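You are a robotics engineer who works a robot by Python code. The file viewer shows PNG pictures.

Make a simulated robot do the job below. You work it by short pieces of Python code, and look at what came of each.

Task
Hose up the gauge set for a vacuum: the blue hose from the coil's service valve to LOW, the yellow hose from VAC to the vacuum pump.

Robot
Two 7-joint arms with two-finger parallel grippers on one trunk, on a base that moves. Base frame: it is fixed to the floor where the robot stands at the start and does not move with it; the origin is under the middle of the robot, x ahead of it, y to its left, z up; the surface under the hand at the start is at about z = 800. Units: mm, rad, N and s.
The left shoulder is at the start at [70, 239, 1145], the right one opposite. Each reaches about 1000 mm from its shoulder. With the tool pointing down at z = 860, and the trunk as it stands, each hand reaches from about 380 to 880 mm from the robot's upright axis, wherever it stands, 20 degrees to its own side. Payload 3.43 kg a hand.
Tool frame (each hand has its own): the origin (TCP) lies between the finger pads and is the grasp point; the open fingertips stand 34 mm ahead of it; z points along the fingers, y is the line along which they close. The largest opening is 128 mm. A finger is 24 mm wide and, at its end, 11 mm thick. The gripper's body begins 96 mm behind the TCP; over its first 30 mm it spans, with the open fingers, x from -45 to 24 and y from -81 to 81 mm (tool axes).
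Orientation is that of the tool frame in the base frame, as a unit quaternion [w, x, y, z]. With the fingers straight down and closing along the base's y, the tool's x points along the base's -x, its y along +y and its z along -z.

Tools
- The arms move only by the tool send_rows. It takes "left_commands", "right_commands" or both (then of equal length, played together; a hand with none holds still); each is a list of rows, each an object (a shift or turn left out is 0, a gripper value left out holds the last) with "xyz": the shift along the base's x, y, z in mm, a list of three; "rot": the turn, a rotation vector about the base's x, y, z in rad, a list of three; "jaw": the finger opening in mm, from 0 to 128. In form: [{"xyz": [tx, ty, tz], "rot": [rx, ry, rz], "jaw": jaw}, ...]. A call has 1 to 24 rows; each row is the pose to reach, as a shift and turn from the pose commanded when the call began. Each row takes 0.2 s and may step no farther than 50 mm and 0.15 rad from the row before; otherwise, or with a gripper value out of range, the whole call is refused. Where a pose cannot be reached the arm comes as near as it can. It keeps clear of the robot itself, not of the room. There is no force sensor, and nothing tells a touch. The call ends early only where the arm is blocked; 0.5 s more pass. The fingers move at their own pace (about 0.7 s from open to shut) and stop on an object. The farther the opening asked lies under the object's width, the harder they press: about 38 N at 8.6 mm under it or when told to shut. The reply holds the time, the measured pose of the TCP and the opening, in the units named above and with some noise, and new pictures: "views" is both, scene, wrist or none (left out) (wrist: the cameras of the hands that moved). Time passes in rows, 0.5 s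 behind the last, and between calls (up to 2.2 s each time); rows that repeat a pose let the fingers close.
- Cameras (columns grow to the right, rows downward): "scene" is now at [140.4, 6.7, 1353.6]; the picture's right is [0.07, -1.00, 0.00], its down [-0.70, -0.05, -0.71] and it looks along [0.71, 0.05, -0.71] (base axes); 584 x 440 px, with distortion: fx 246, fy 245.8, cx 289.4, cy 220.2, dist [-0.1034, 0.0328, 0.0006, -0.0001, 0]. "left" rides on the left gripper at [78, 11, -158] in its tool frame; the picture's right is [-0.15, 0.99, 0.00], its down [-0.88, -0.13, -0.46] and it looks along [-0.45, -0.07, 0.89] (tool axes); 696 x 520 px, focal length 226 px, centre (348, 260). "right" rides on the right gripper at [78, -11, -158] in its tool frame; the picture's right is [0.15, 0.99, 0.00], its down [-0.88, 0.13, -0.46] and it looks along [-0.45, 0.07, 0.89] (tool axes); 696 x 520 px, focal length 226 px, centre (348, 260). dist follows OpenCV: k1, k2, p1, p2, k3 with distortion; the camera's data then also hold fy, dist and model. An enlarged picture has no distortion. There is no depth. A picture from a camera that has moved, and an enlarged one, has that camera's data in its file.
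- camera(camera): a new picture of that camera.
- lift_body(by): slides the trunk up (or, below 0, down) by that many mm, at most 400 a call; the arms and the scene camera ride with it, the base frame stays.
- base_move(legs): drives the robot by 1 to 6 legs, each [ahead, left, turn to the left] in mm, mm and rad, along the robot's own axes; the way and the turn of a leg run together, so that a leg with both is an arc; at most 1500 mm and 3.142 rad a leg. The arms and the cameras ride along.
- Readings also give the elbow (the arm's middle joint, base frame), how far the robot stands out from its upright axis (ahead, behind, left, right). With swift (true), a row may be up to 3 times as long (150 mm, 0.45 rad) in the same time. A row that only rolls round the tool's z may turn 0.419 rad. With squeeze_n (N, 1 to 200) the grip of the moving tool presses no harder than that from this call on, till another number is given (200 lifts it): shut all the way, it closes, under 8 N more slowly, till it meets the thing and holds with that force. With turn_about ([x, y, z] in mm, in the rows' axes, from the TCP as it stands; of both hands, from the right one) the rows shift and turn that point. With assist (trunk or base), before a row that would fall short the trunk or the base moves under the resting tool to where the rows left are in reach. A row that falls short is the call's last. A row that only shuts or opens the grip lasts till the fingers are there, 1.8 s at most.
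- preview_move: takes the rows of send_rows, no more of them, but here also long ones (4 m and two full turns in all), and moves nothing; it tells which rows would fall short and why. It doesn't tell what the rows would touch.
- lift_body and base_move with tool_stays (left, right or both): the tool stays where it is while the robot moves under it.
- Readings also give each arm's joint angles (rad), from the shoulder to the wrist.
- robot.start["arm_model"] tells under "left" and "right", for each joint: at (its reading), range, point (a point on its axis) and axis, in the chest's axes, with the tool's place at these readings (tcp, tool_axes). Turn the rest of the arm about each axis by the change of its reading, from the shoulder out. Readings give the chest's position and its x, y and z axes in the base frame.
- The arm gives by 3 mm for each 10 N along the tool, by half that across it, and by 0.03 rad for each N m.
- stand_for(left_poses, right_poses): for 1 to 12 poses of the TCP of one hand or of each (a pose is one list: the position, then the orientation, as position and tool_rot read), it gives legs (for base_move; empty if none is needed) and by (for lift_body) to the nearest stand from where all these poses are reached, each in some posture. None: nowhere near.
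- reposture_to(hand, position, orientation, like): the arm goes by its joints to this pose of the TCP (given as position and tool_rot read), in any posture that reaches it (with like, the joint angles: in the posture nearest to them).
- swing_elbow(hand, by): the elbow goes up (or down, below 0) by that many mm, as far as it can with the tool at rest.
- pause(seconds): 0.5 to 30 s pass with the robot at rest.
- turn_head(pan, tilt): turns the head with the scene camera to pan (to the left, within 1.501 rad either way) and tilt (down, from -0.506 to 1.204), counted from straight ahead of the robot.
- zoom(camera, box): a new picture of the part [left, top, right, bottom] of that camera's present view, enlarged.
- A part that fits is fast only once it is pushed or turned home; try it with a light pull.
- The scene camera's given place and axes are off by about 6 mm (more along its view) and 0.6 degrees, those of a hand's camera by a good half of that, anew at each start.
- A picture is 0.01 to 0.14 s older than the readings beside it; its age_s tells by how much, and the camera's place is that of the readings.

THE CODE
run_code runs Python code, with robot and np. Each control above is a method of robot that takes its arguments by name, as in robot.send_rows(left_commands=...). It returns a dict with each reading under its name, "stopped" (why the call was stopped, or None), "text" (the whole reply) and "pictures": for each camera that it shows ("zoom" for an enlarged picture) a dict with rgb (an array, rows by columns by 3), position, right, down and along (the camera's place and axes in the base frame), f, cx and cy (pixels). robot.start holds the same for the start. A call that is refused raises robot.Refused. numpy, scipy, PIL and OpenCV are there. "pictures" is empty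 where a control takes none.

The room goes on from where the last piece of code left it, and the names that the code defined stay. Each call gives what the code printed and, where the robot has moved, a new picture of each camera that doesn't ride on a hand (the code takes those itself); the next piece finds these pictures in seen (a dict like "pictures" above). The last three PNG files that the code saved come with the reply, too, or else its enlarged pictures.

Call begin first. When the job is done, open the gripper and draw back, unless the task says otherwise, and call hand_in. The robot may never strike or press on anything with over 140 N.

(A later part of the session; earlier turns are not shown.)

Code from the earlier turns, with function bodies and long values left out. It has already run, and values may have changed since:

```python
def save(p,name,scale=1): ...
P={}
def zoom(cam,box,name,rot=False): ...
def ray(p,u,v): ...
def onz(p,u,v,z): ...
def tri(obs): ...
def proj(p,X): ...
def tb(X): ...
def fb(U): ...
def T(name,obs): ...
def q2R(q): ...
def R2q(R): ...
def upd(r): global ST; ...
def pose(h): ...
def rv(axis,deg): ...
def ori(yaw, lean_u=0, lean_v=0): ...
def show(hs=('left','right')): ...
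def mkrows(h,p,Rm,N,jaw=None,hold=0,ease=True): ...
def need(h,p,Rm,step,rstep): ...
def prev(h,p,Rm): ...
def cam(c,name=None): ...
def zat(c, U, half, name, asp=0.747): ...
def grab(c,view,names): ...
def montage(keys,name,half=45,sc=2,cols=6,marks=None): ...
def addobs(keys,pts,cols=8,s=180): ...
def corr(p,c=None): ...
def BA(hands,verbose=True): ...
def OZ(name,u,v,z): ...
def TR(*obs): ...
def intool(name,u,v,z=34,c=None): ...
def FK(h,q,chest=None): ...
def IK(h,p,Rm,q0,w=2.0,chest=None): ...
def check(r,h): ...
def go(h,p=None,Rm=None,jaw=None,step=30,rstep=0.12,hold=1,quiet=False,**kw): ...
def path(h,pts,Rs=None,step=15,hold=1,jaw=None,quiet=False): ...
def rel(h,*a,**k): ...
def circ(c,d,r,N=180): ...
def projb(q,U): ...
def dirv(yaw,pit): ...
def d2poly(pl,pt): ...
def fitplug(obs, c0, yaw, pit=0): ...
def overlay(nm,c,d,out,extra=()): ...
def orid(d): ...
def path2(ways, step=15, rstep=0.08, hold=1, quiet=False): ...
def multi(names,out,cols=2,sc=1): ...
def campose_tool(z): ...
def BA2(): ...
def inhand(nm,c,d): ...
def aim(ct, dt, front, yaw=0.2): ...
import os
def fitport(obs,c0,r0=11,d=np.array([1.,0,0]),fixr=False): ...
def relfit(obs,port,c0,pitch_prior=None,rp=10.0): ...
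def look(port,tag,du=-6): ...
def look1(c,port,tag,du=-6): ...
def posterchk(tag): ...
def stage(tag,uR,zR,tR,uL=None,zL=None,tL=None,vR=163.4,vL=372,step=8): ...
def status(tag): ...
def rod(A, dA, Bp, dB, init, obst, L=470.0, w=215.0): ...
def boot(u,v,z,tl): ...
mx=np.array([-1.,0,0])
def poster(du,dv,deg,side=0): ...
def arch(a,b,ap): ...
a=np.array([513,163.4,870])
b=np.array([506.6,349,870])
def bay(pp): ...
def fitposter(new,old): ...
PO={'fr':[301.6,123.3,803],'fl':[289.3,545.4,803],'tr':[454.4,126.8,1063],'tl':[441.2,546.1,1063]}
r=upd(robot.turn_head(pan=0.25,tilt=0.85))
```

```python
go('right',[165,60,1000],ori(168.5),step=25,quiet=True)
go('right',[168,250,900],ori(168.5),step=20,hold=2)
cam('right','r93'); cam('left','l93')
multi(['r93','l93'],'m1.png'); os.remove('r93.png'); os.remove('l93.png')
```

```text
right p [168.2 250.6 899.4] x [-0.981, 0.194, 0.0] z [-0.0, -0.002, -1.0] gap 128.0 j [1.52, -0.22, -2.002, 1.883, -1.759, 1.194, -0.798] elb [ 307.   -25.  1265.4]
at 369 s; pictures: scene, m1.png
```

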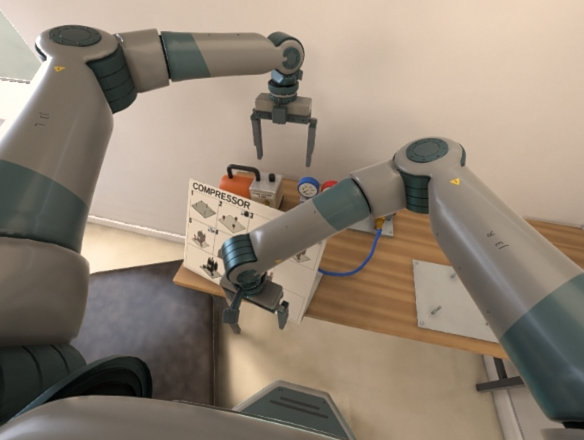

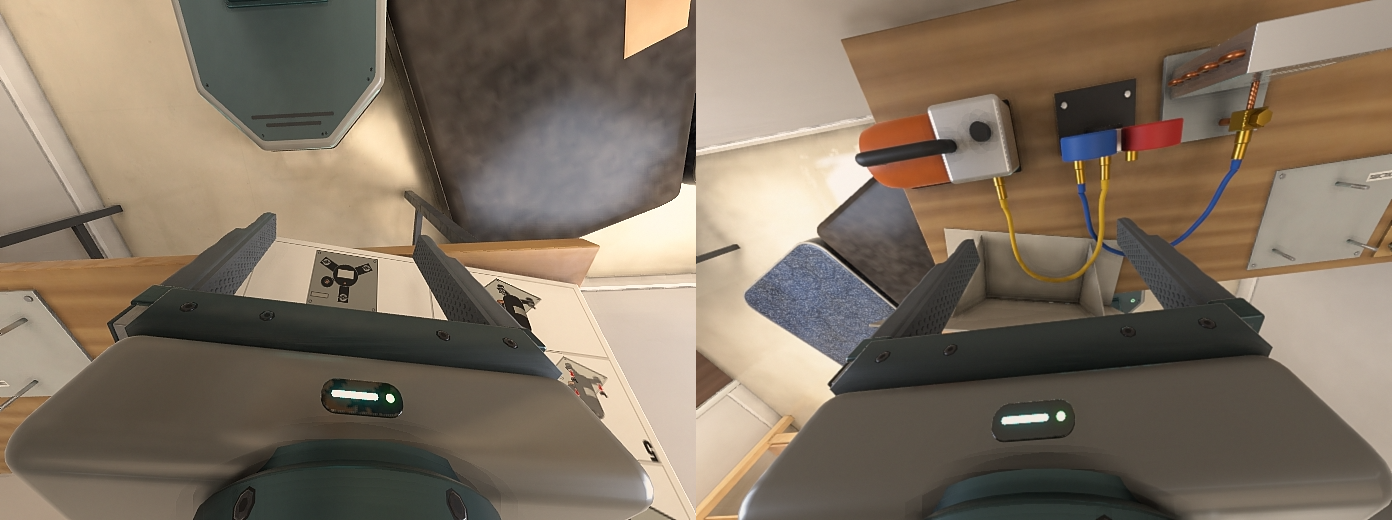

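```python
E=[OZ('r93',u,v,803) for u,v in [(277,238),(412,257),(470,265),(578,286)]]; print(E)
e=(E[3]-E[0]); e/=np.linalg.norm(e); print(np.degrees(np.arctan2(e[0],e[1])))
nrm=np.array([e[1],-e[0],0]); ang=np.degrees(np.arctan2(nrm[1],nrm[0]))
mid=E[0]+e*((242-E[0][1])/e[1]); print(mid,ang)
p0=mid-nrm*18; p0[2]=843
go('right',p0+[-5,1,20],ori(180+ang),step=12,quiet=True)
go('right',p0,ori(180+ang),step=6,hold=2)
def snap(tag):
    zat('left',[420,260,860],110,'l'+tag); cam('right','r'+tag); zat('scene',[380,330,930],120,'s'+tag)
    zat('left',[540,185,870],58,'lp'+tag)
    for k in ('l','r','s','lp'): os.remove(k+tag+'.png')
    multi(['l'+tag,'r'+tag,'s'+tag,'lp'+tag],'m'+tag+'.png')
snap('94')
rel('right',nrm*30,rot=[0,0,3],step=3,hold=2)
snap('95')
```

```text
[array([189.7, 164.8, 803. ]), array([222.7, 329.3, 803. ]), array([237.5, 404.3, 803. ]), array([276.3, 555.4, 803. ])]
12.499189068102194
[206.8 242.  803. ] -12.499189068102194
right p [186.8 244.6 842.8] x [-0.976, 0.217, 0.002] z [-0.001, 0.002, -1.0] gap 128.0 j [1.431, -0.204, -2.079, 1.791, -1.834, 1.14, -0.836] elb [ 301.6  -36.  1230.7]
right p [216.7 240.6 842.1] x [-0.986, 0.168, -0.004] z [0.002, -0.007, -1.0] gap 128.0 j [1.445, -0.18, -2.08, 1.74, -1.801, 1.126, -0.967] elb [ 307.2  -41.5 1232.5]
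at 375 s; pictures: scene, m94.png, m95.png
```

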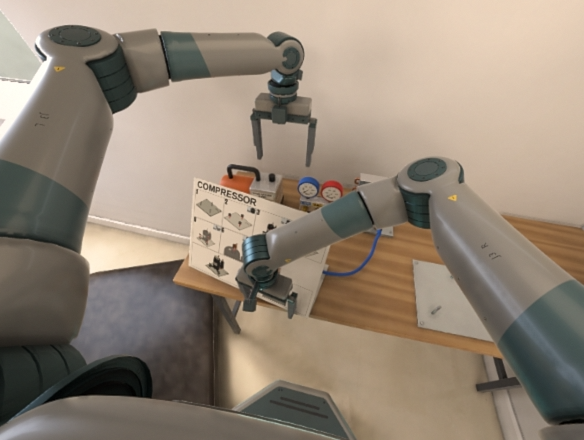

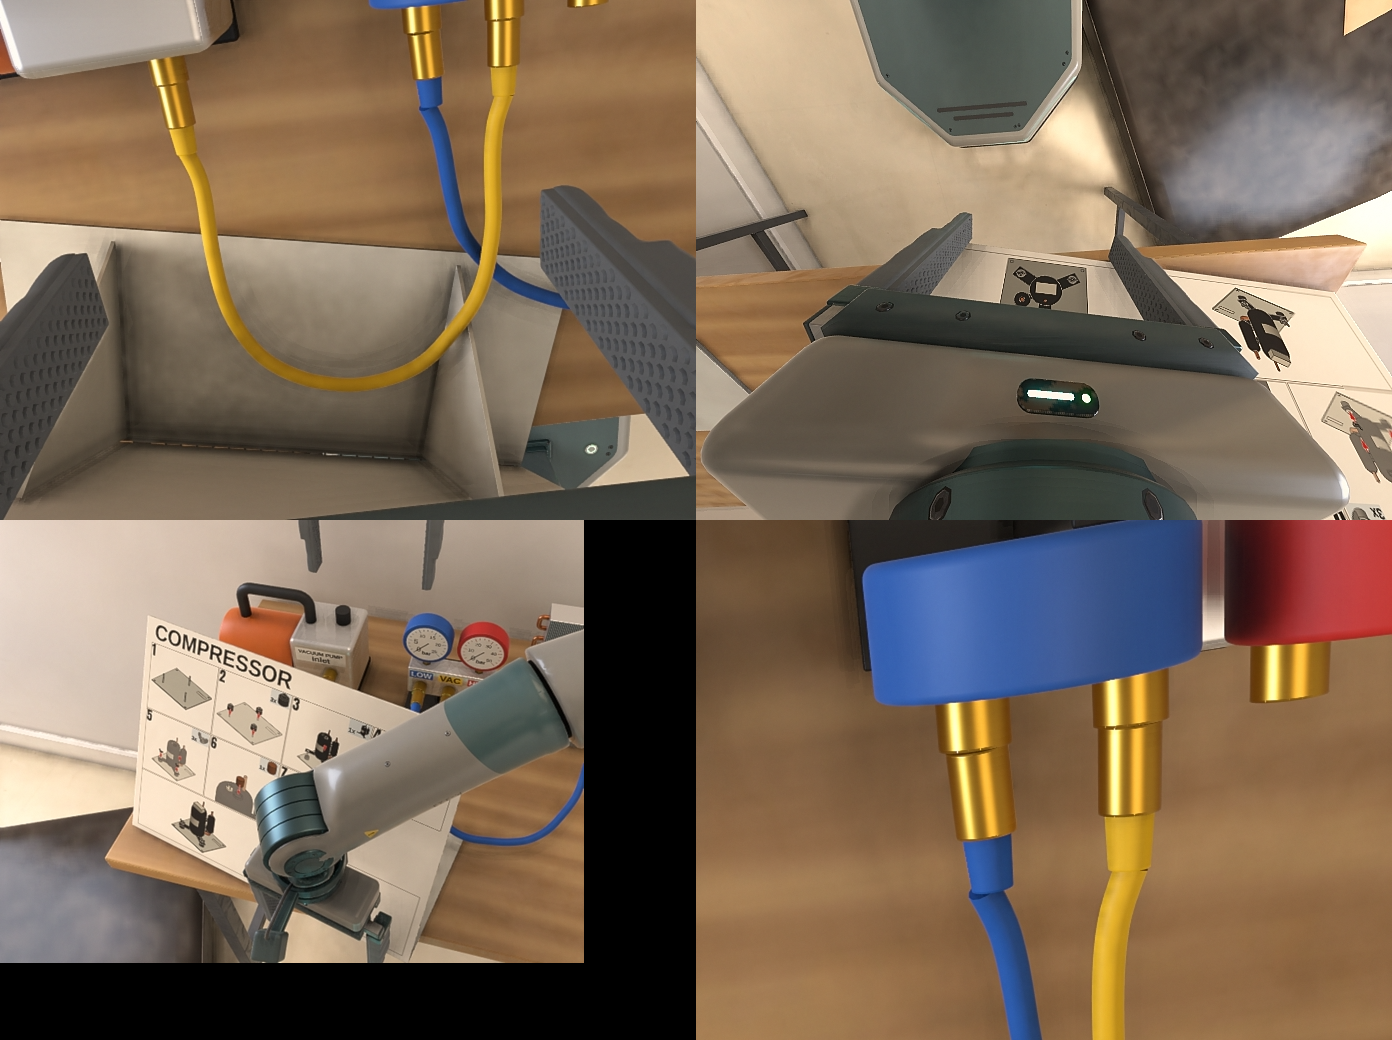

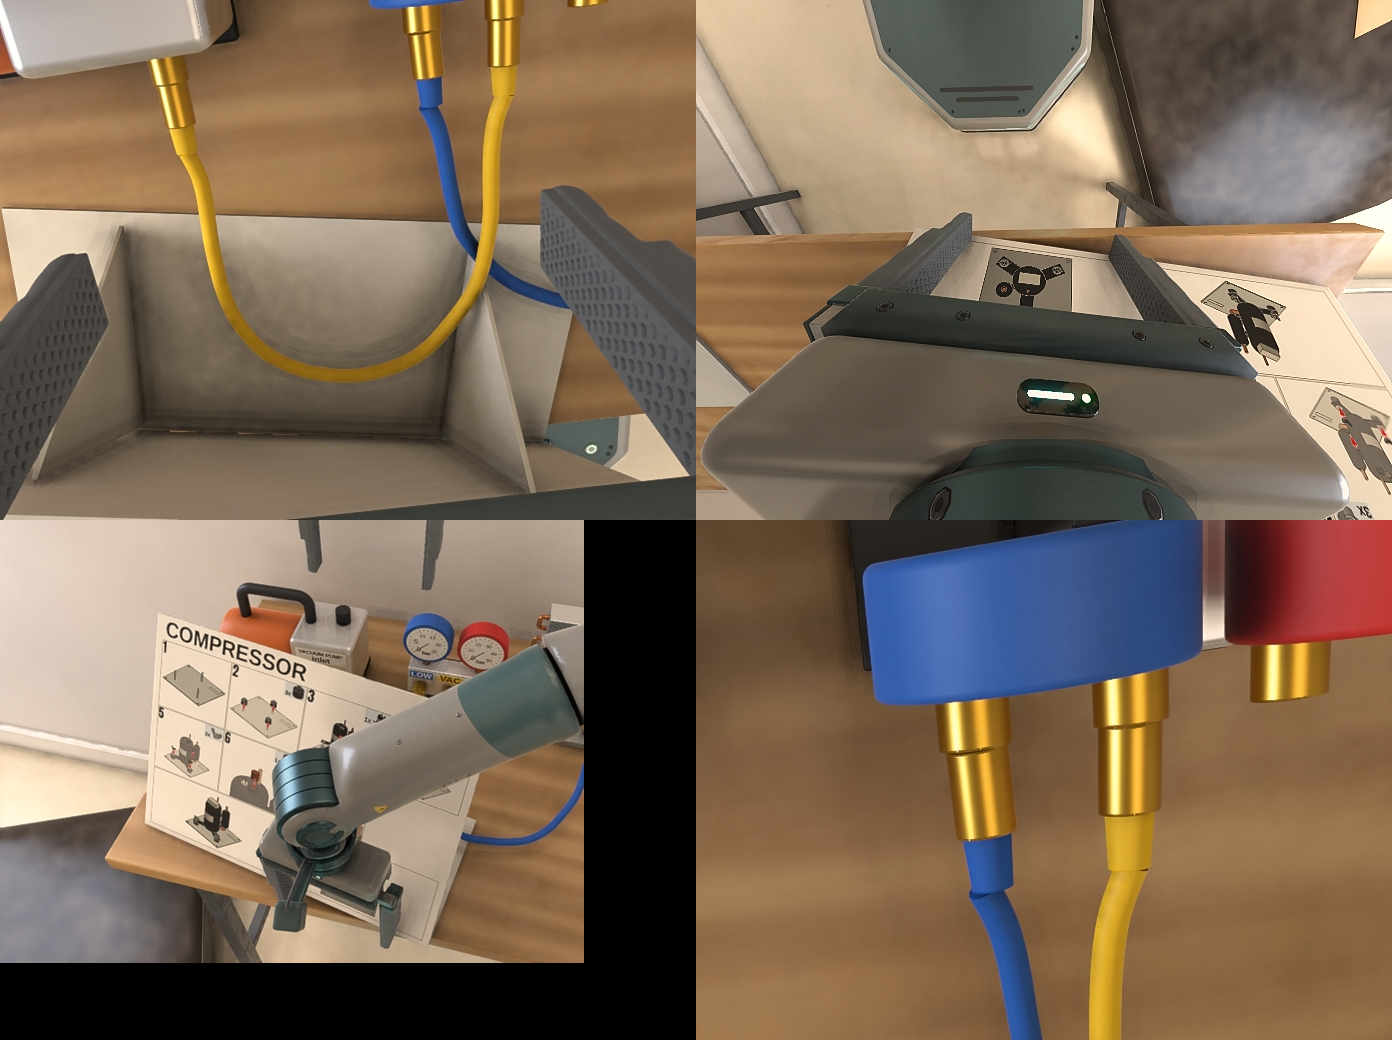

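```python
PO2={'ribL':OZ('l33',109,258,803),'ribR':OZ('l33',243,238,803),'bl':OZ('l33',61,256,803),'br':OZ('l33',291,225,803)}; print(PO2)
print(OZ('l67',186,149,803),OZ('l67',151,149,803),OZ('l67',332,117,803))
def pfit(nm,**pts):
    new=[OZ(nm,*pts[k],803) for k in pts]; print(new); x=fitposter(new,[PO2[k] for k in pts])
    cs=np.array([[296,127,0],[490,127,0],[296,548,0],[490,548,0.]]); c=np.array([395,340,0.]); mv=(cs-c)@rv([0,0,1],x[2]).T+c+[x[0],x[1],0]-cs
    print('centre %.0f'%np.hypot(*x[:2]),'corners fr,br,fl,bl',np.linalg.norm(mv,axis=1)); return x
pfit('l94',ribL=(113,243),ribR=(459,266))
pfit('l95',ribL=(121,227),bl=(2,208))
print(OZ('l95',2,208,803),OZ('l95',540,225,803))
```

```text
{'ribL': array([477.4, 464.4, 803. ]), 'ribR': array([481.6, 213.2, 803. ]), 'bl': array([492.8, 546.4, 803. ]), 'br': array([493.1, 125.6, 803. ])}
[479. 463. 803.] [491.5 536.9 803. ] [490.9 125.3 803. ]
[array([433. , 429.8, 803. ]), array([379.5, 183.7, 803. ])]
poster du,dv,deg [-70.7 -12.8 -13.2] resid 0.308516644295338
centre 72 corners fr,br,fl,bl [117.9 125.4  21.   47.6]
[array([443.9, 420.8, 803. ]), array([469.7, 500.5, 803. ])]
poster du,dv,deg [-48.6 -31.9  -7.3] resid 0.1670008141308017
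centre 58 corners fr,br,fl,bl [76.9 87.4 30.  51.1]
[469.7 500.5 803. ] [402.9 125.4 803. ]
at 375 s; pictures: none, as the robot has not moved
```

```python
print('r95',OZ('r95',219,229,803),OZ('r95',629,286,803)); print('r94',OZ('r94',637,291,803))
print('r92',OZ('r92',418,179,803),OZ('r92',610,213,803))
print('orig',OZ('r1',513,62,803),OZ('l22',218,92,803),OZ('l22',418,53,803),OZ('l24',466,20,803),OZ('l24',455,178,803))
print('s95',OZ('s95',158,93,1063),OZ('s95',144,303,803),OZ('s95',428,425,803)); print('s94',OZ('s94',149,96,1063),OZ('s94',132,305,803))
print('rib apexes',OZ('l95',531,491,1003),OZ('l95',34,479,1003))
```

```text
r95 [209.  122.8 803. ] [280.9 536.5 803. ]
r94 [274.1 553.1 803. ]
r92 [186.7 141.8 803. ] [278.4 559.4 803. ]
orig [298.2 128.8 803. ] [295.8 128.5 803. ] [294.7 543.6 803. ] [299.3 128.3 803. ] [490.9 127.2 803. ]
s95 [ 426.8  512.2 1063. ] [278.6 537.8 803. ] [211.9 120.7 803. ]
s94 [ 419.1  519.8 1063. ] [271.8 552.3 803. ]
rib apexes [ 341.5  183.9 1003. ] [ 383.9  432.6 1003. ]
at 375 s; pictures: none, as the robot has not moved
```

```python
def bayF(pp):
    X,Fs=rod(a,mx,b,mx,[[480,215,870],[420,240,865],[350,290,850],[370,370,850],[440,365,865]],poster(*pp,side=1)); 
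    X2,F2=rod([513,207.6,870],mx,[513,-56,870],mx,[[460,175,865],[380,140,850],[345,70,850],[380,-20,850],[460,-56,865]],poster(*pp,side=-1))
    Fn=sum(Fs[:3])+sum(F2[:3]); r=rv([0,0,1],pp[2])@np.array([65,-125,0.]); M=r[0]*Fn[1]-r[1]*Fn[0]
    cs=np.array([[296,127,0],[490,127,0],[296,548,0],[490,548,0.]]); c=np.array([395,340,0.]); mv=(cs-c)@rv([0,0,1],pp[2]).T+c+[pp[0],pp[1],0]-cs
    print(pp,'centre %.0f'%np.hypot(*pp[:2]),'max corner %.0f'%np.linalg.norm(mv,axis=1).max(),'yellow',sum(Fs[:3])[:2],'blue',sum(F2[:3])[:2],'eq %.0f'%np.sqrt(Fn[0]**2+Fn[1]**2+(M/180)**2))
bayF((-67,-8,-12.7)); bayF((-53,-24,-10.2))
for du,dv in ((-38,-10),(-33,-22),(-24,-32),(-10,-38),(-20,-20)):
    for th_ in (0,-5,-10,-15): bayF((du,dv,th_))
```

```text
(-67, -8, -12.7) centre 67 max corner 119 yellow [-49.  -70.8] blue [0. 0.] eq 100
(-53, -24, -10.2) centre 58 max corner 100 yellow [-37.1 -67.9] blue [0. 0.] eq 89
(-38, -10, 0) centre 39 max corner 39 yellow [-201.2 -240. ] blue [0. 0.] eq 386
(-38, -10, -5) centre 39 max corner 60 yellow [ -71.  -233.2] blue [0. 0.] eq 272
(-38, -10, -10) centre 39 max corner 80 yellow [-120.5 -147.5] blue [0. 0.] eq 228
(-38, -10, -15) centre 39 max corner 100 yellow [ -99.8 -102.9] blue [0. 0.] eq 171
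(-33, -22, 0) centre 40 max corner 40 yellow [-188.4 -227.9] blue [-9.8 17.8] eq 359
(-33, -22, -5) centre 40 max corner 60 yellow [ -46.6 -198.2] blue [ 1.1 18.9] eq 204
(-33, -22, -10) centre 40 max corner 80 yellow [ -24.2 -137.2] blue [-4.1  8.2] eq 142
(-33, -22, -15) centre 40 max corner 99 yellow [-22.8 -84.9] blue [0. 0.] eq 93
(-24, -32, 0) centre 40 max corner 40 yellow [ -77.  -263.2] blue [-68.1 138.8] eq 240
(-24, -32, -5) centre 40 max corner 58 yellow [ -27.7 -175.7] blue [-87.9 103.4] eq 172
(-24, -32, -10) centre 40 max corner 77 yellow [ -18.5 -105.1] blue [-46.3  95.2] eq 83
(-24, -32, -15) centre 40 max corner 96 yellow [-14.9 -55.5] blue [-58.1  54.8] eq 92
(-10, -38, 0) centre 39 max corner 39 yellow [ -96.1 -307.4] blue [-164.5  265. ] eq 329
(-10, -38, -5) centre 39 max corner 54 yellow [ -16.4 -187.2] blue [-159.8  201.9] eq 215
(-10, -38, -10) centre 39 max corner 71 yellow [ -18.4 -104.3] blue [-97.  182.9] eq 155
(-10, -38, -15) centre 39 max corner 88 yellow [-13.1 -48.8] blue [-137.2  110.2] eq 193
(-20, -20, 0) centre 28 max corner 28 yellow [-234.2 -301.4] blue [ 0.  55.4] eq 423
(-20, -20, -5) centre 28 max corner 48 yellow [-100.1 -258. ] blue [-20.   56.1] eq 277
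(-20, -20, -10) centre 28 max corner 67 yellow [-107.7 -169.8] blue [-40.2  33.4] eq 247
(-20, -20, -15) centre 28 max corner 87 yellow [ -72. -120.] blue [-8.6 21.8] eq 149
at 375 s; pictures: none, as the robot has not moved
```

```python
rel('right',[18,2,0],rot=[0,0,2],step=2.5,hold=2)
snap('96')
```

```text
right p [233.5 242.2 845.1] x [-0.99, 0.14, 0.002] z [-0.003, -0.005, -1.0] gap 128.0 j [1.449, -0.169, -2.072, 1.696, -1.768, 1.119, -1.061] elb [ 306.7  -49.2 1239.4]
at 377 s; pictures: scene, m96.png
```

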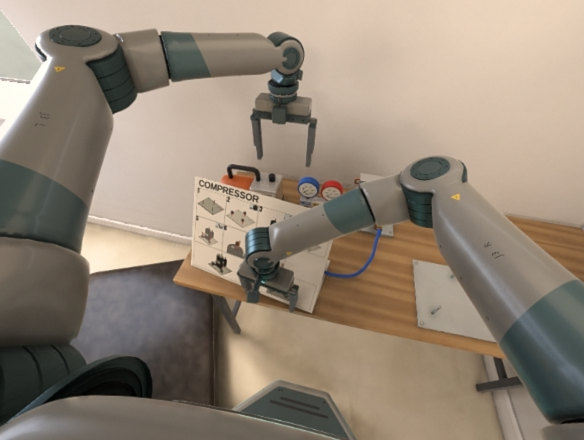

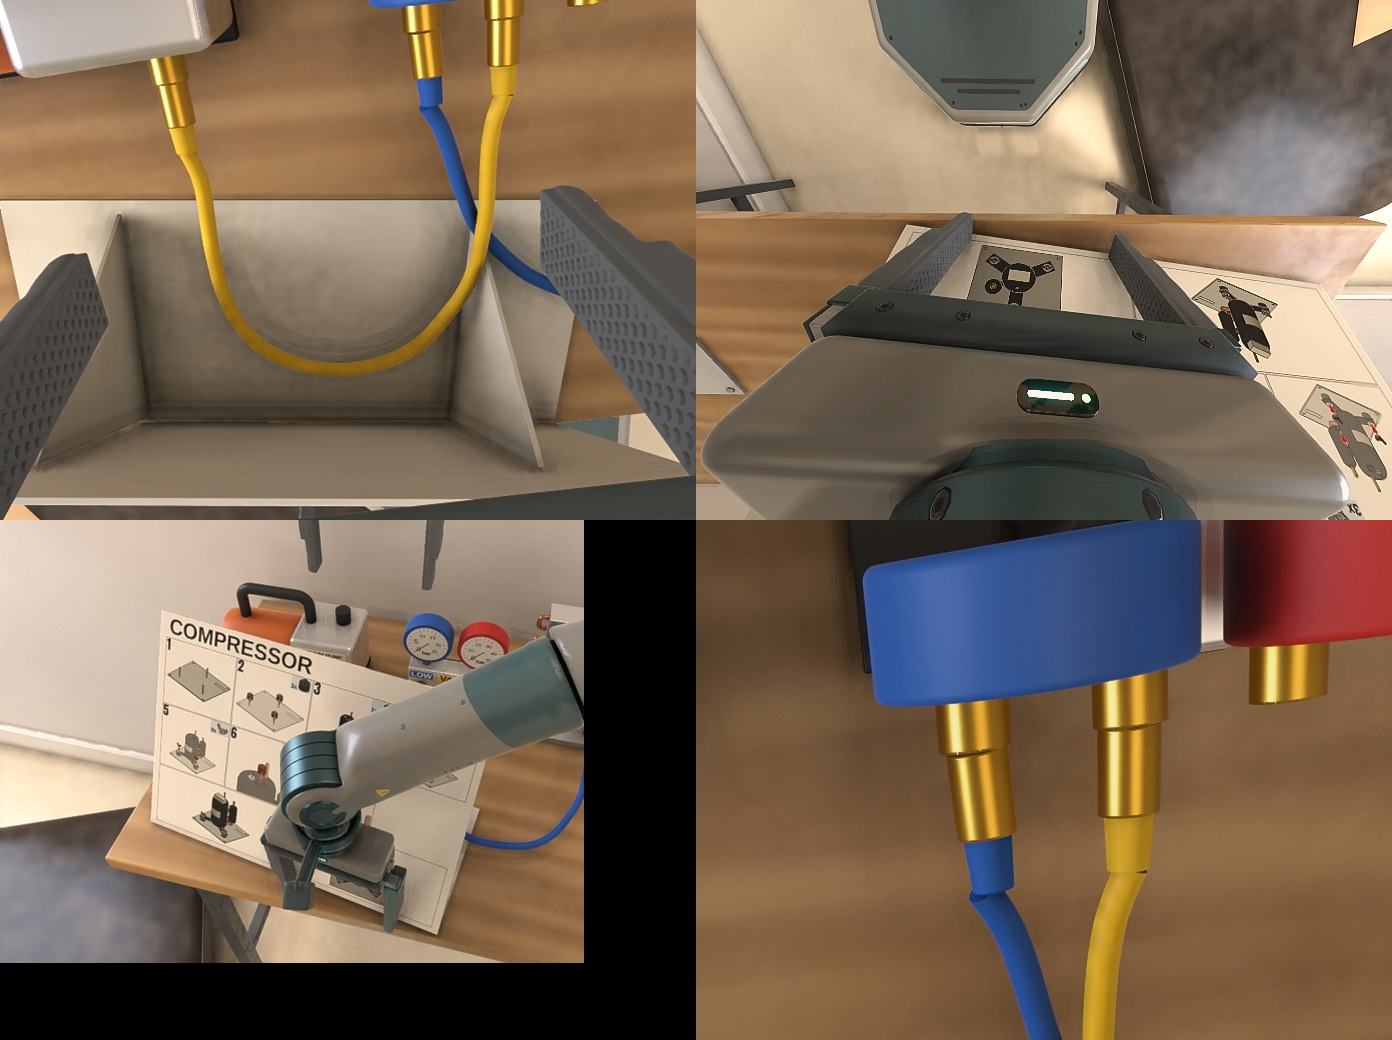

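```python
PF={'fr':np.array([298,128.5,803]),'fl':np.array([295,544,803])}
def pfront(nm,fr,fl):
    new=[OZ(nm,*fr,803),OZ(nm,*fl,803)]; print(new); x=fitposter(new,[PF['fr'],PF['fl']])
    cs=np.array([[296,127,0],[490,127,0],[296,545,0],[490,545,0.]]); c=np.array([395,340,0.]); mv=(cs-c)@rv([0,0,1],x[2]).T+c+[x[0],x[1],0]-cs
    print('centre %.0f'%np.hypot(*x[:2]),'corners fr,br,fl,bl',np.linalg.norm(mv,axis=1)); return x
pfront('r96',(208,225),(624,283))
rel('right',[16,2,0],rot=[0,0,1.5],step=2.5,hold=2)
snap('97')
```

```text
[array([226.5, 112.6, 803. ]), array([285.9, 533.9, 803. ])]
poster du,dv,deg [-40.8 -27.5  -8.4] resid 4.927160979312703
centre 49 corners fr,br,fl,bl [71.8 83.  18.  45.2]
right p [247.2 243.3 844.8] x [-0.993, 0.116, 0.002] z [-0.002, -0.002, -1.0] gap 128.0 j [1.45, -0.166, -2.066, 1.656, -1.745, 1.114, -1.133] elb [ 309.9  -51.7 1234.8]
at 379 s; pictures: scene, m97.png
```

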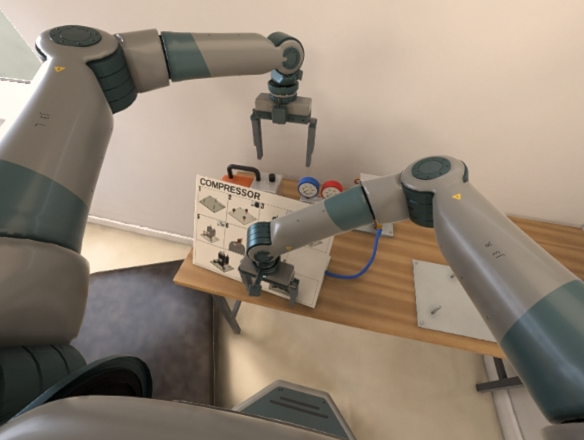

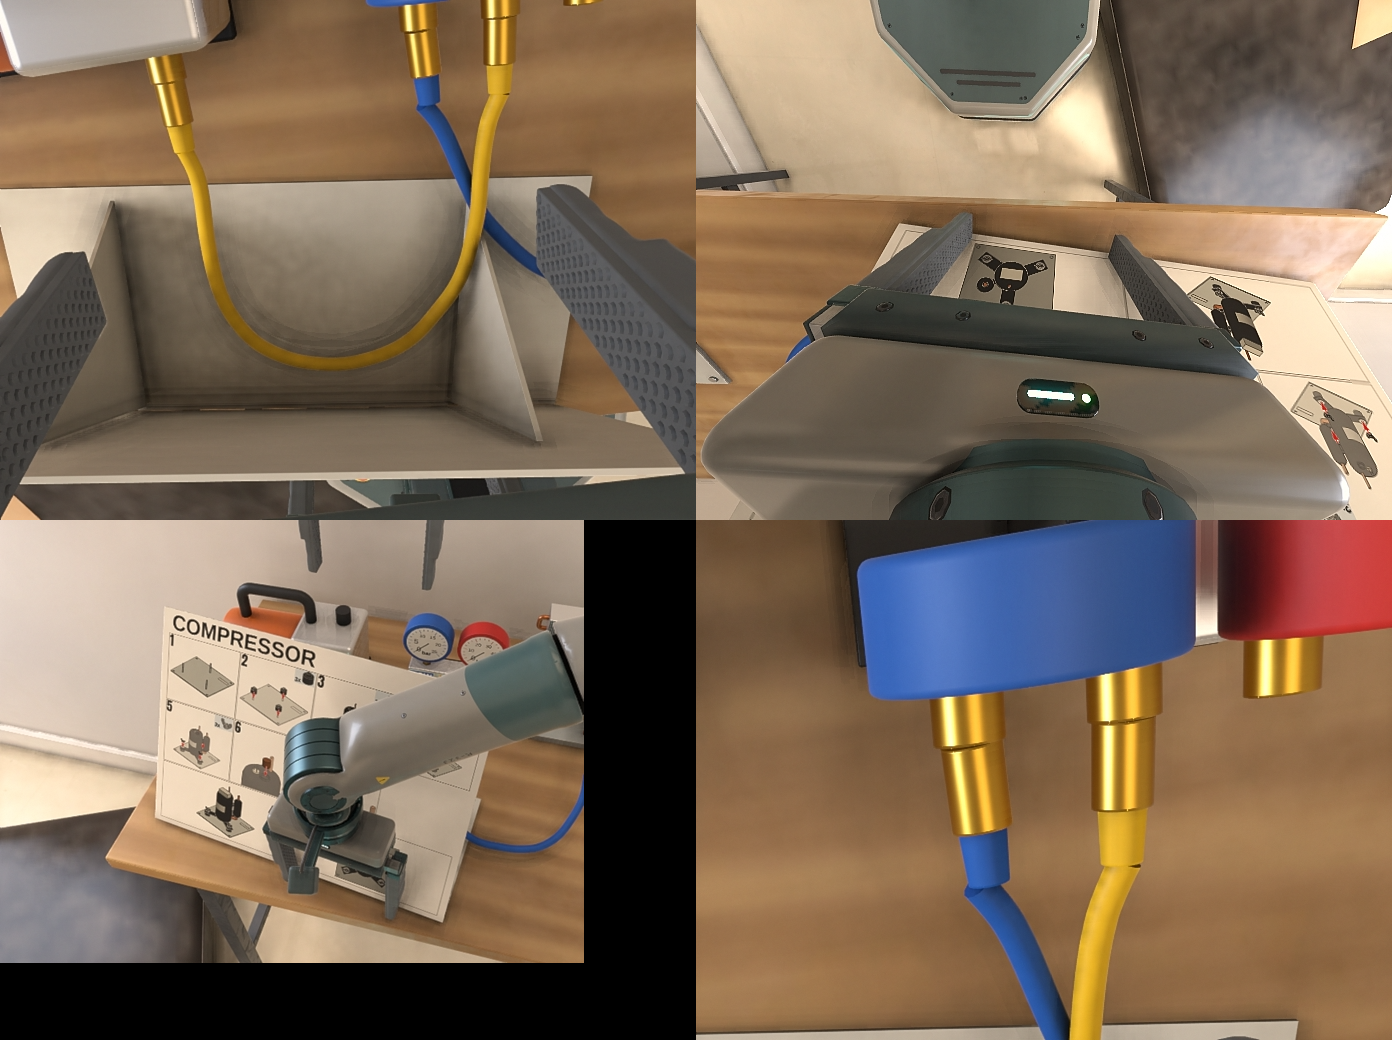

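```python
pfront('r97',(203,224),(618,282)); print('br',OZ('l97',591,177,803),'ribL',OZ('l97',112,203,803))
rel('right',[-15,0,0],step=1.5,hold=2)
upd(robot.pause(seconds=10))
snap('98')
```

```text
[array([240.6, 111.5, 803. ]), array([290.6, 529.3, 803. ])]
poster du,dv,deg [-31.3 -28.3  -7.2] resid 2.6171782529350054
centre 42 corners fr,br,fl,bl [59.  70.4 18.1 42.4]
br [432.5  89.6 803. ] ribL [462.1 422.8 803. ]
right p [235.  243.6 842.9] x [-0.994, 0.108, -0.006] z [0.006, 0.001, -1.0] gap 128.0 j [1.449, -0.171, -2.073, 1.696, -1.78, 1.114, -1.086] elb [ 312.1  -48.4 1235.7]
at 392 s; pictures: scene, m98.png
```

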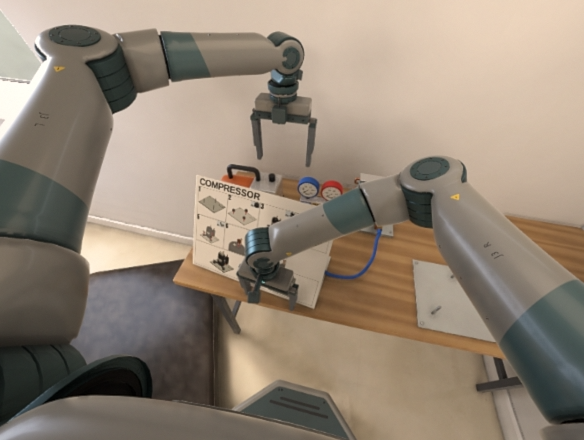

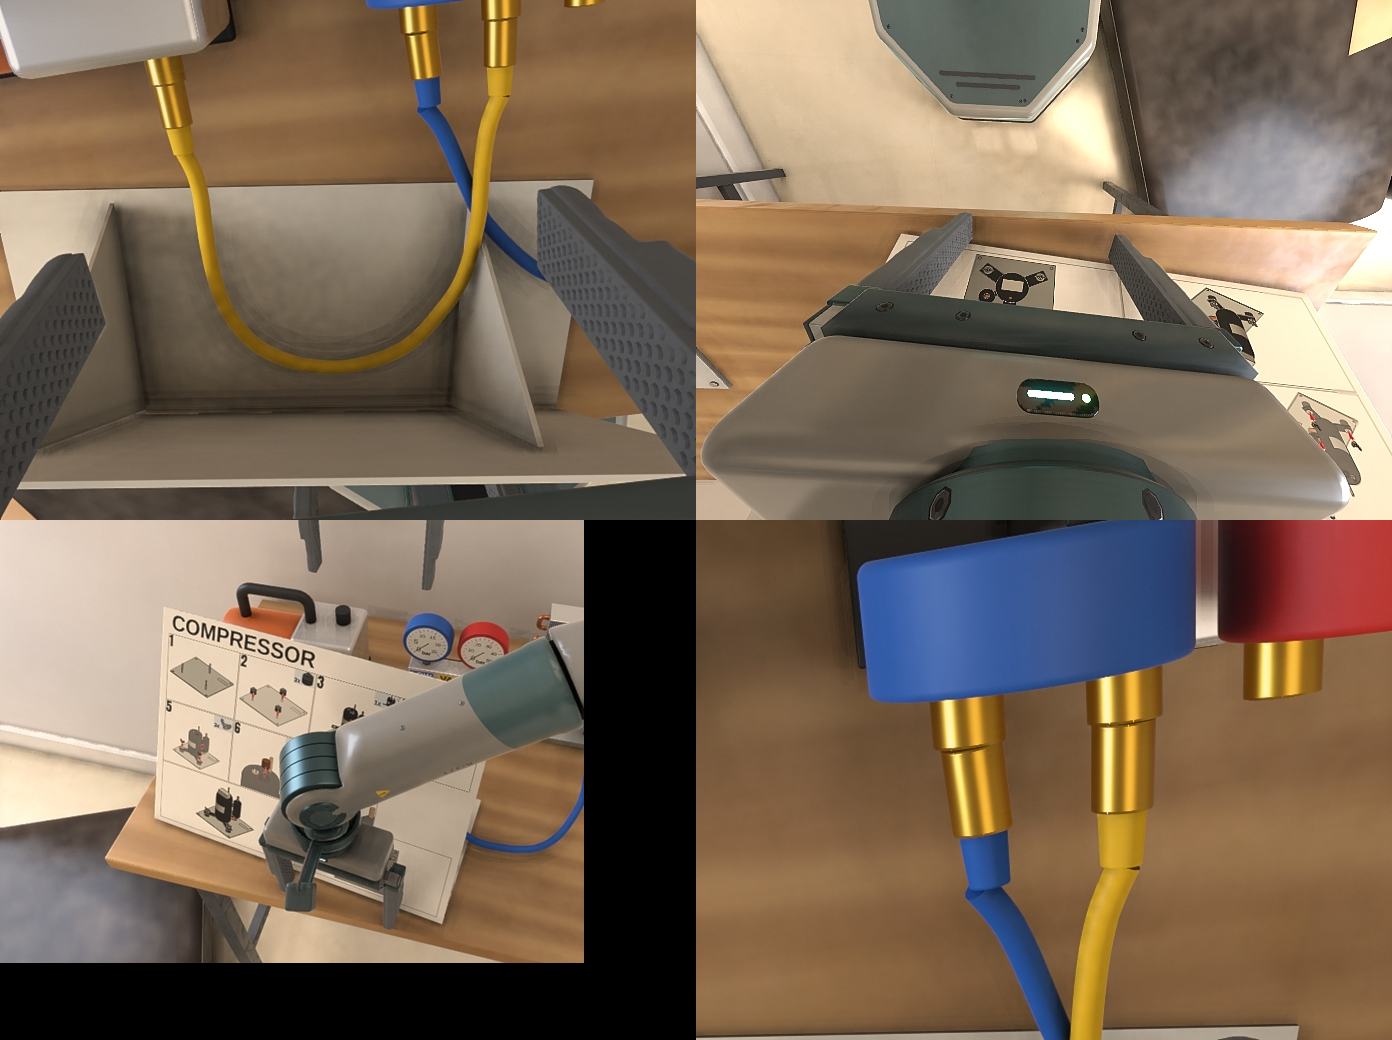

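```python
rel('right',[14,0,0],step=3,hold=1,quiet=True)
rel('right',[14,3,0],rot=[0,0,2],step=2,hold=2)
snap('99')
rel('right',[-15,0,0],step=1.5,hold=2)
upd(robot.pause(seconds=10))
snap('100')
```

```text
right p [260.7 248.3 845.7] x [-0.996, 0.086, 0.005] z [-0.005, -0.005, -1.0] gap 128.0 j [1.449, -0.168, -2.059, 1.614, -1.724, 1.114, -1.21] elb [ 310.6  -50.2 1238.7]
right p [248.7 247.1 842.6] x [-0.997, 0.072, -0.004] z [0.005, 0.003, -1.0] gap 128.0 j [1.466, -0.176, -2.079, 1.66, -1.744, 1.094, -1.164] elb [ 310.3  -47.6 1237.9]
at 408 s; pictures: scene, m99.png, m100.png
```

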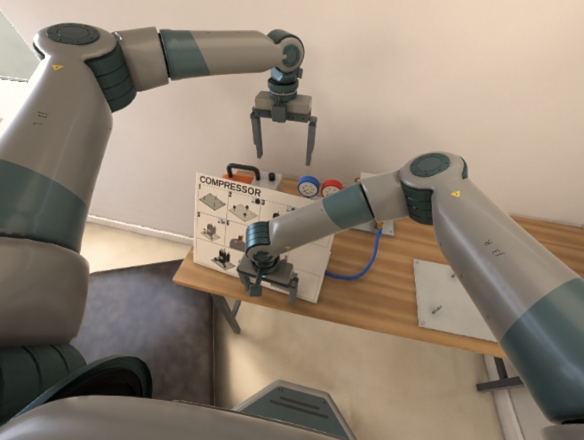

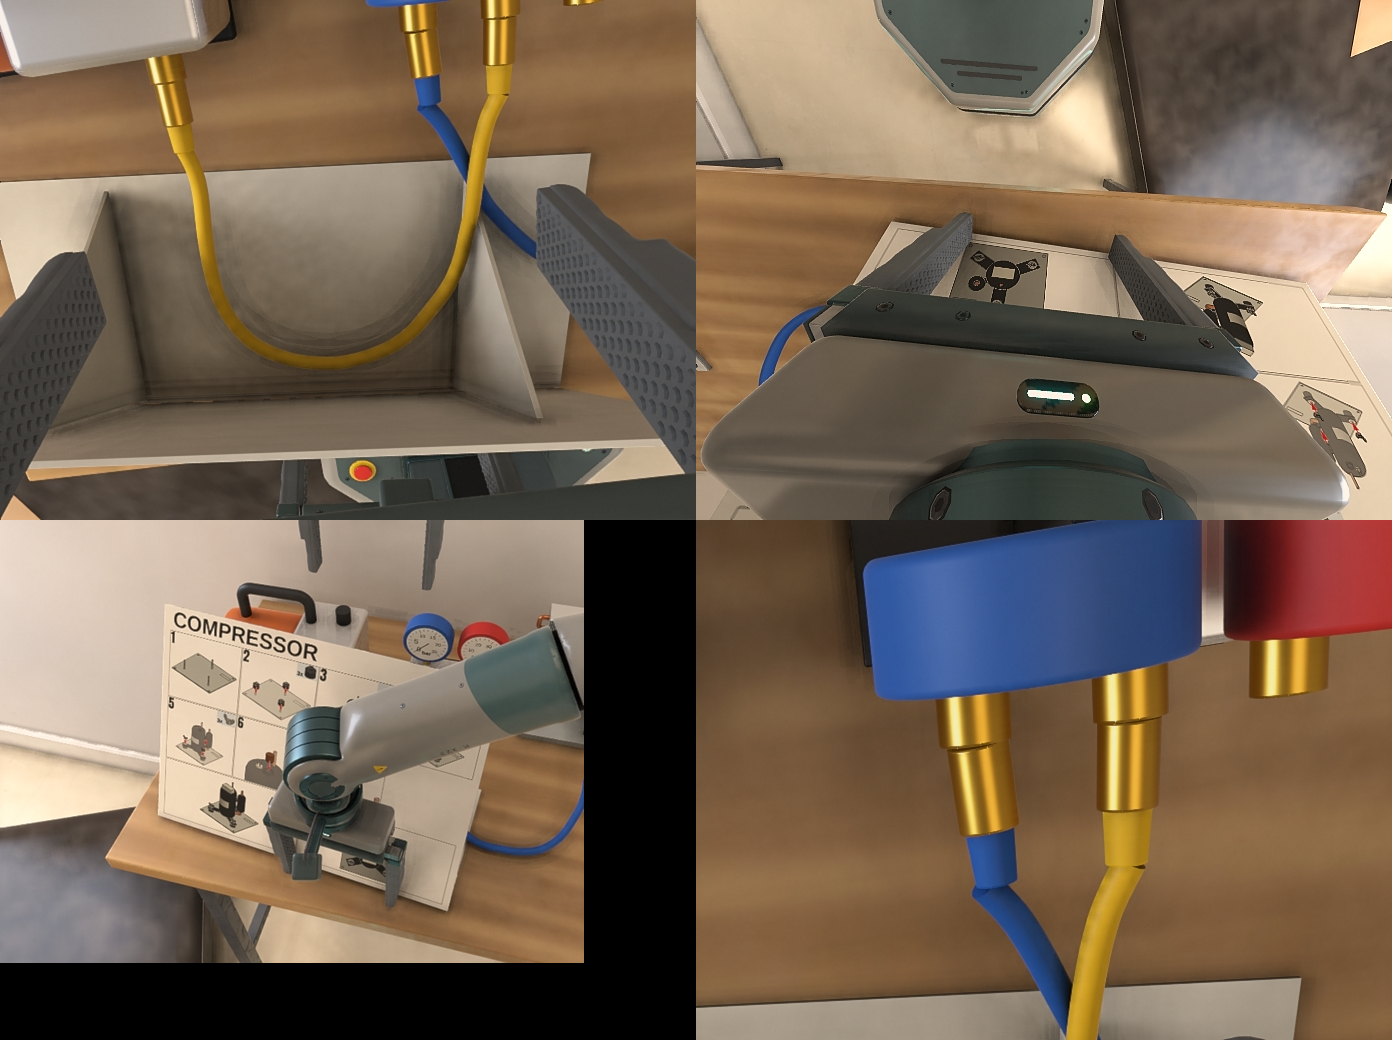

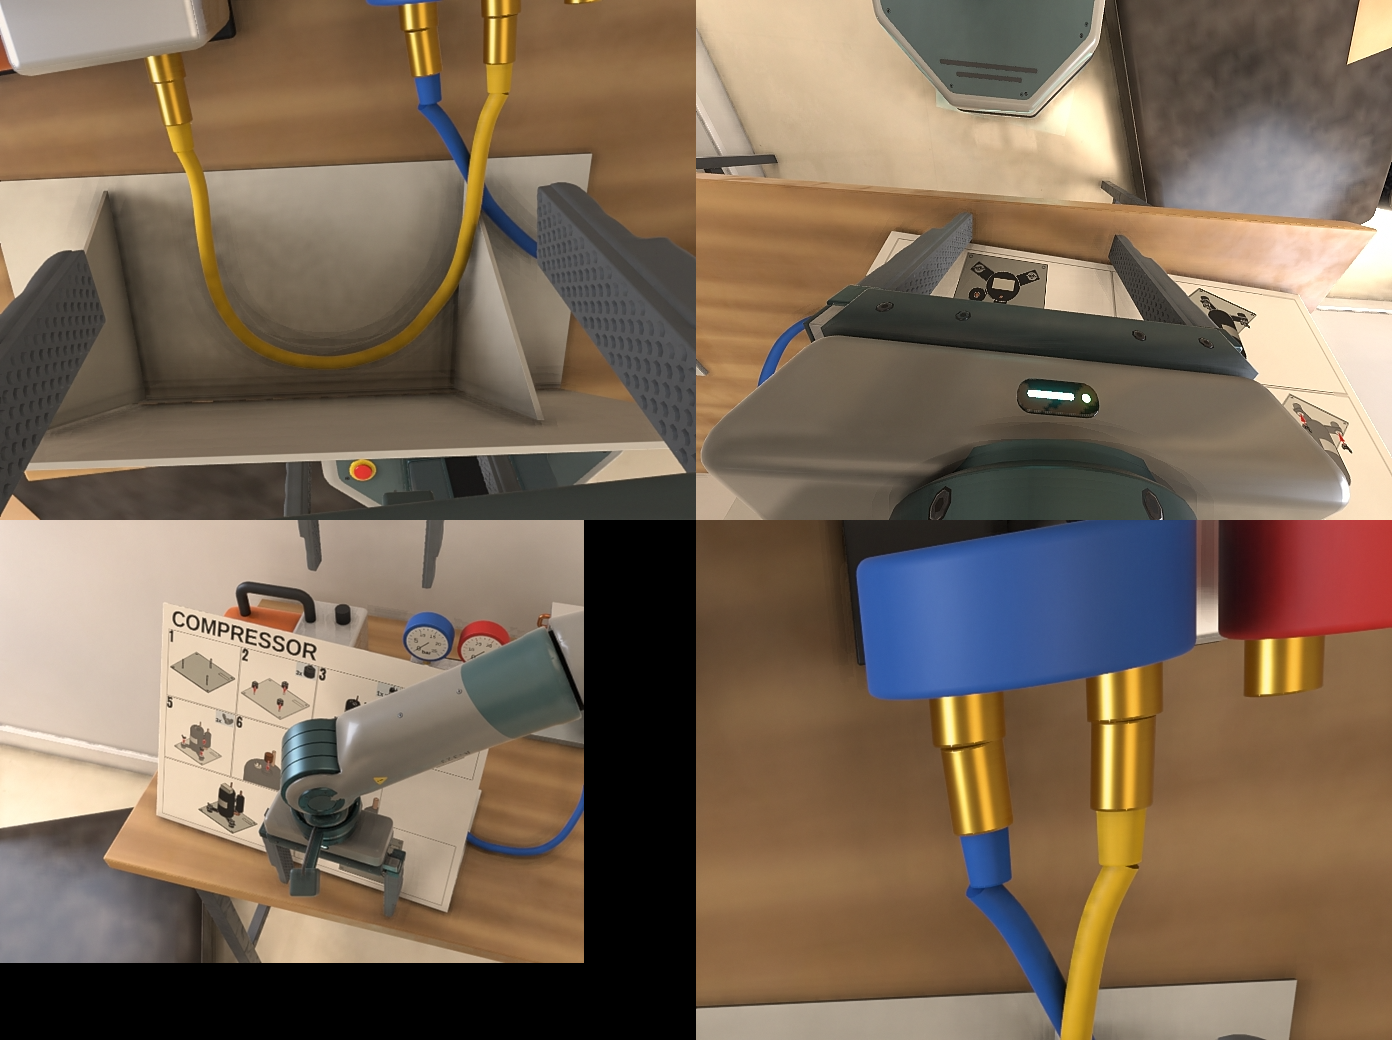

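```python
x=pfront('r100',(196,232),(603,295))
pfit('l100',br=(591,154),ribL=(106,192))
print('tl',OZ('s100',163,82,1063),'orig',PO['tl'])
```

```text
[array([258.6, 107.5, 803. ]), array([300.3, 529.5, 803. ])]
poster du,dv,deg [-17.2 -28.1  -6.1] resid 4.2673369494541475
centre 33 corners fr,br,fl,bl [42.5 54.7 19.5 39.5]
[array([448.6,  90.1, 803. ]), array([470.2, 423.8, 803. ])]
poster du,dv,deg [-20.4 -28.3  -6.4] resid 2.426635447611204
centre 35 corners fr,br,fl,bl [46.2 58.2 18.9 40.2]
tl [ 445.3  513.9 1063. ] orig [441.2, 546.1, 1063]
at 408 s; pictures: none, as the robot has not moved
```

```python
rel('right',[14,0,0],step=3,hold=1,quiet=True)
rel('right',[10,3,0],rot=[0,0,1.6],step=1.5,hold=2)
snap('101')
rel('right',[-15,0,0],step=1.5,hold=2)
upd(robot.pause(seconds=20))
snap('102')
```

```text
right p [268.7 249.9 843.7] x [-0.998, 0.062, 0.011] z [-0.012, -0.01, -1.0] gap 128.0 j [1.464, -0.178, -2.065, 1.585, -1.686, 1.107, -1.267] elb [ 309.  -48. 1238.]
right p [256.5 250.3 842.3] x [-0.999, 0.044, -0.002] z [0.002, 0.002, -1.0] gap 128.0 j [1.464, -0.18, -2.072, 1.628, -1.726, 1.098, -1.223] elb [ 309.5  -46.6 1237.2]
at 433 s; pictures: scene, m101.png, m102.png
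```

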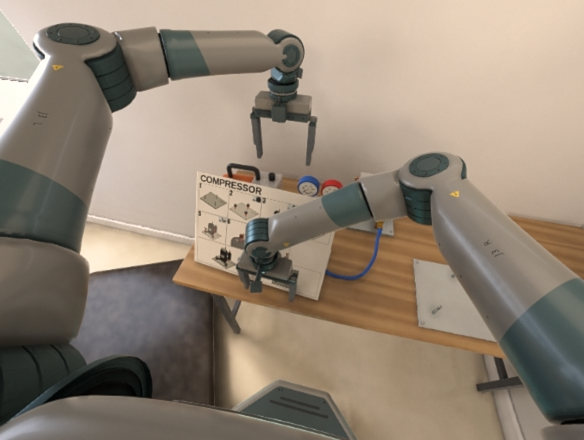

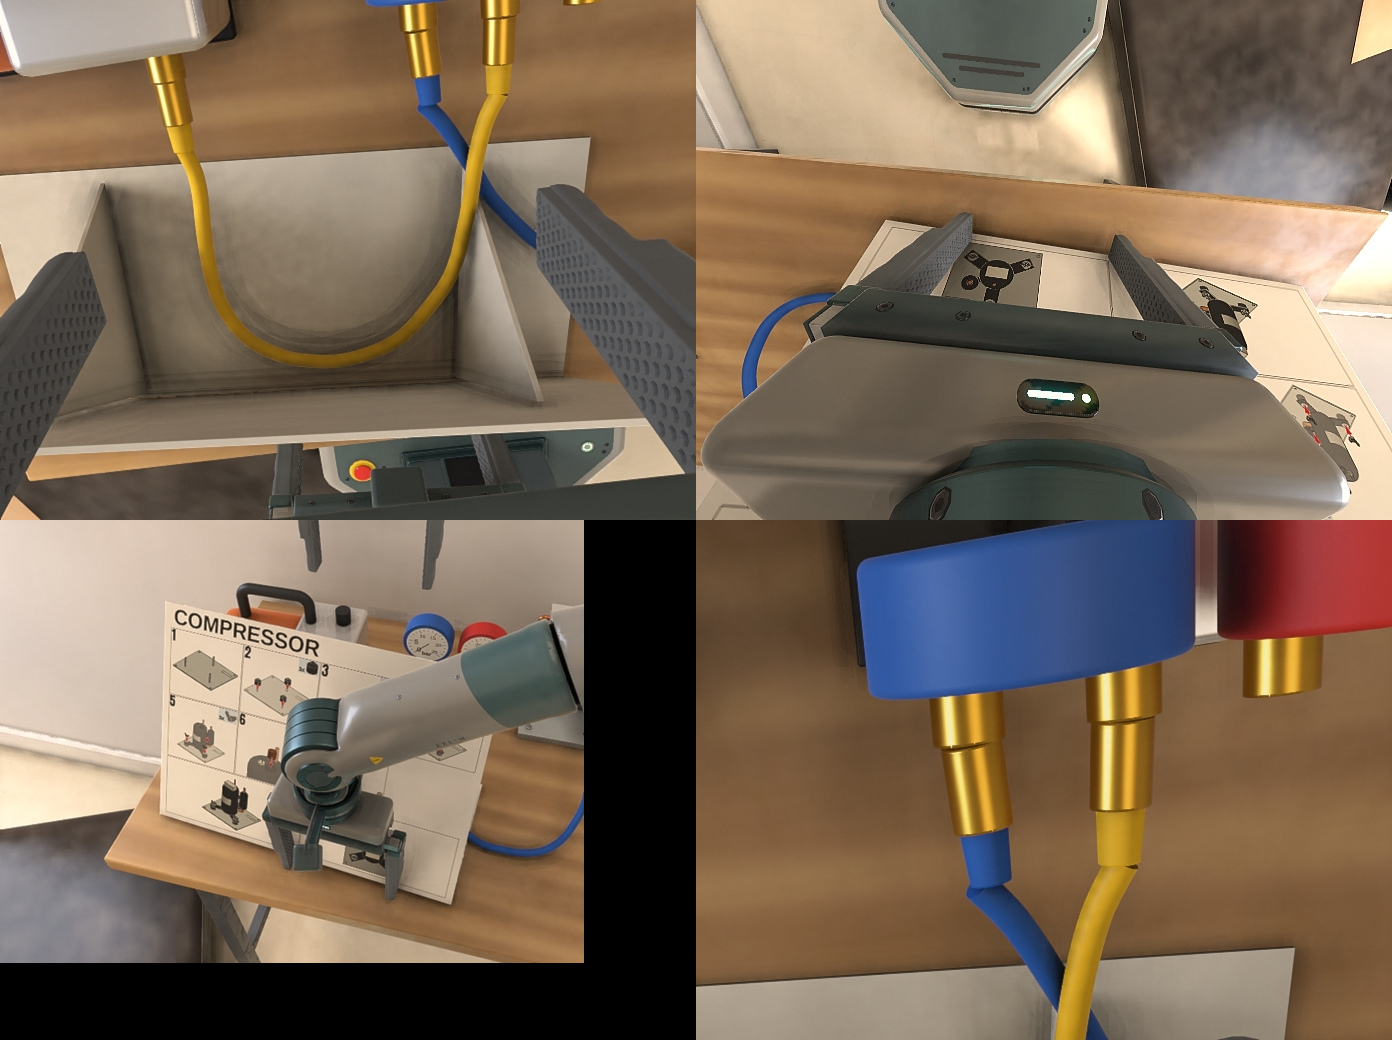

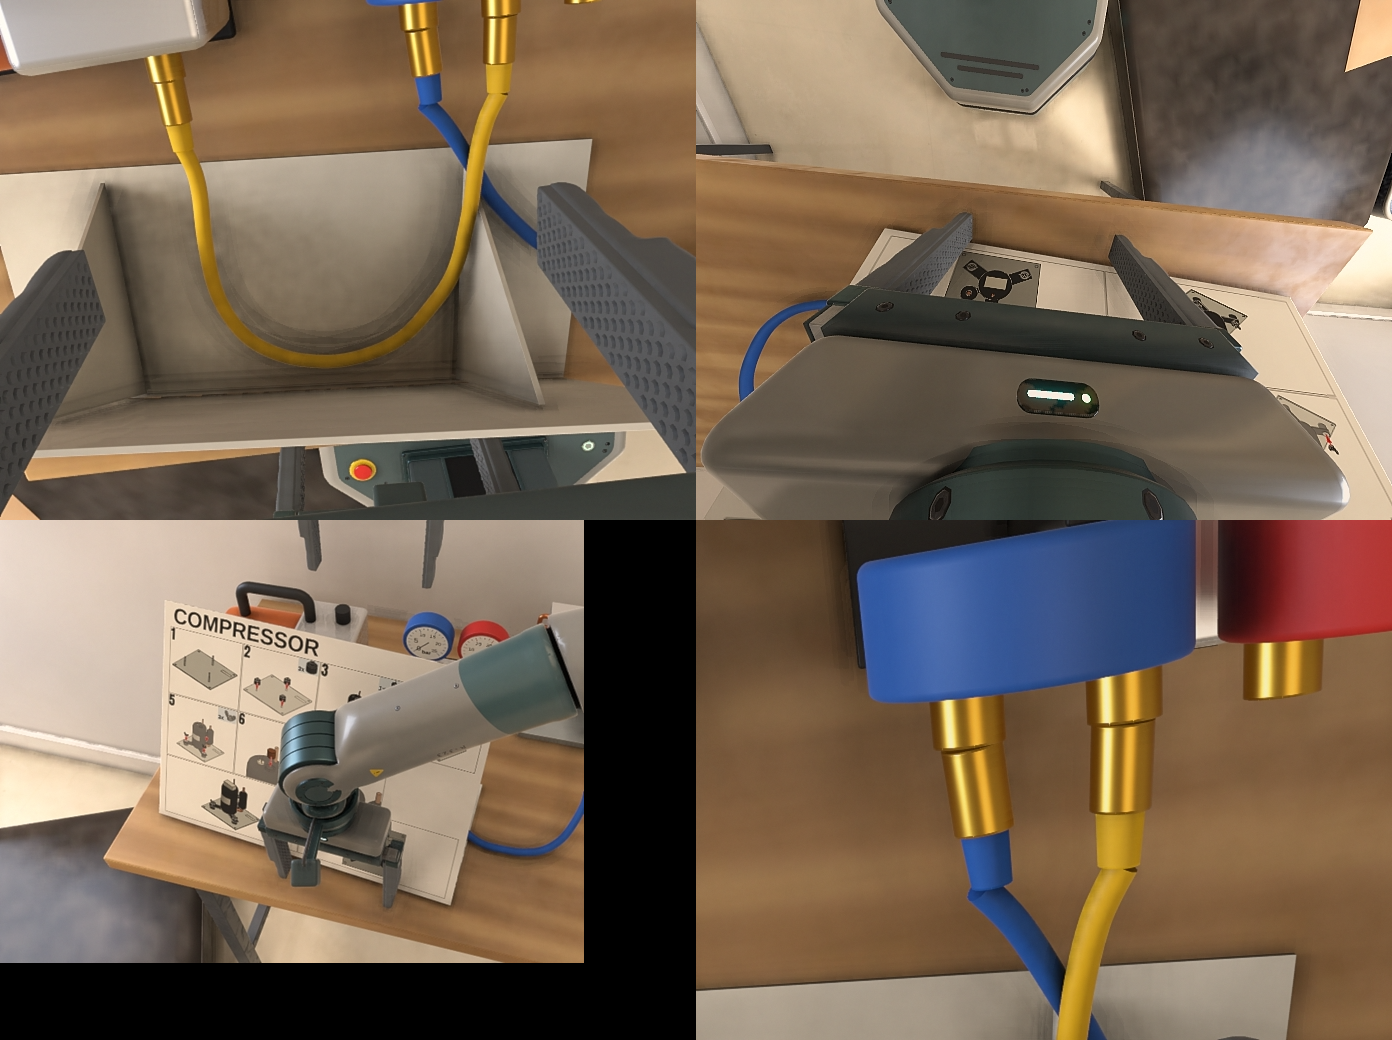

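```python
x=pfront('r102',(190,229),(596,297))
pfit('l102',br=(592,139),ribL=(104,184))
rel('right',[-50,0,40],step=15,quiet=True)
go('right',[190,60,1000],ori(170),step=25,quiet=True)
go('right',[230,-120,1150],ori(170),step=25,quiet=True)
go('right',[330,-150,1150],ori(80),step=25,quiet=True)
go('right',[478,-120,1060],ori(0),step=25,jaw=10,quiet=True)
go('right',[478,-50,960],ori(0,0,30),step=15,hold=3)
zat('right',[548,185,870],58,'q1'); zat('right',[540,349,870],58,'q2'); zat('right',[548,-56,870],58,'q3'); cam('right','q4')
for k in ('q1','q2','q3','q4'): os.remove(k+'.png')
multi(['q1','q2','q3','q4'],'m1.png')
```

```text
[array([265.6, 107.6, 803. ]), array([300.6, 526.9, 803. ])]
poster du,dv,deg [-13.5 -27.9  -5.2] resid 2.610953026156153
centre 31 corners fr,br,fl,bl [37.  48.6 20.5 37.6]
[array([458.7,  90.8, 803. ]), array([475.7, 423.8, 803. ])]
poster du,dv,deg [-13.2 -29.1  -5.6] resid 2.869023426249541
centre 32 corners fr,br,fl,bl [38.3 50.8 21.8 39.9]
right p [477.5 -49.5 960.1] x [1.0, 0.001, 0.0] z [-0.0, 0.502, -0.865] gap 10.3 j [1.592, 0.667, -1.972, 1.566, -1.105, 0.808, 0.639] elb [ 250.8 -391.6 1295.5]
at 450 s; pictures: scene, m1.png
```

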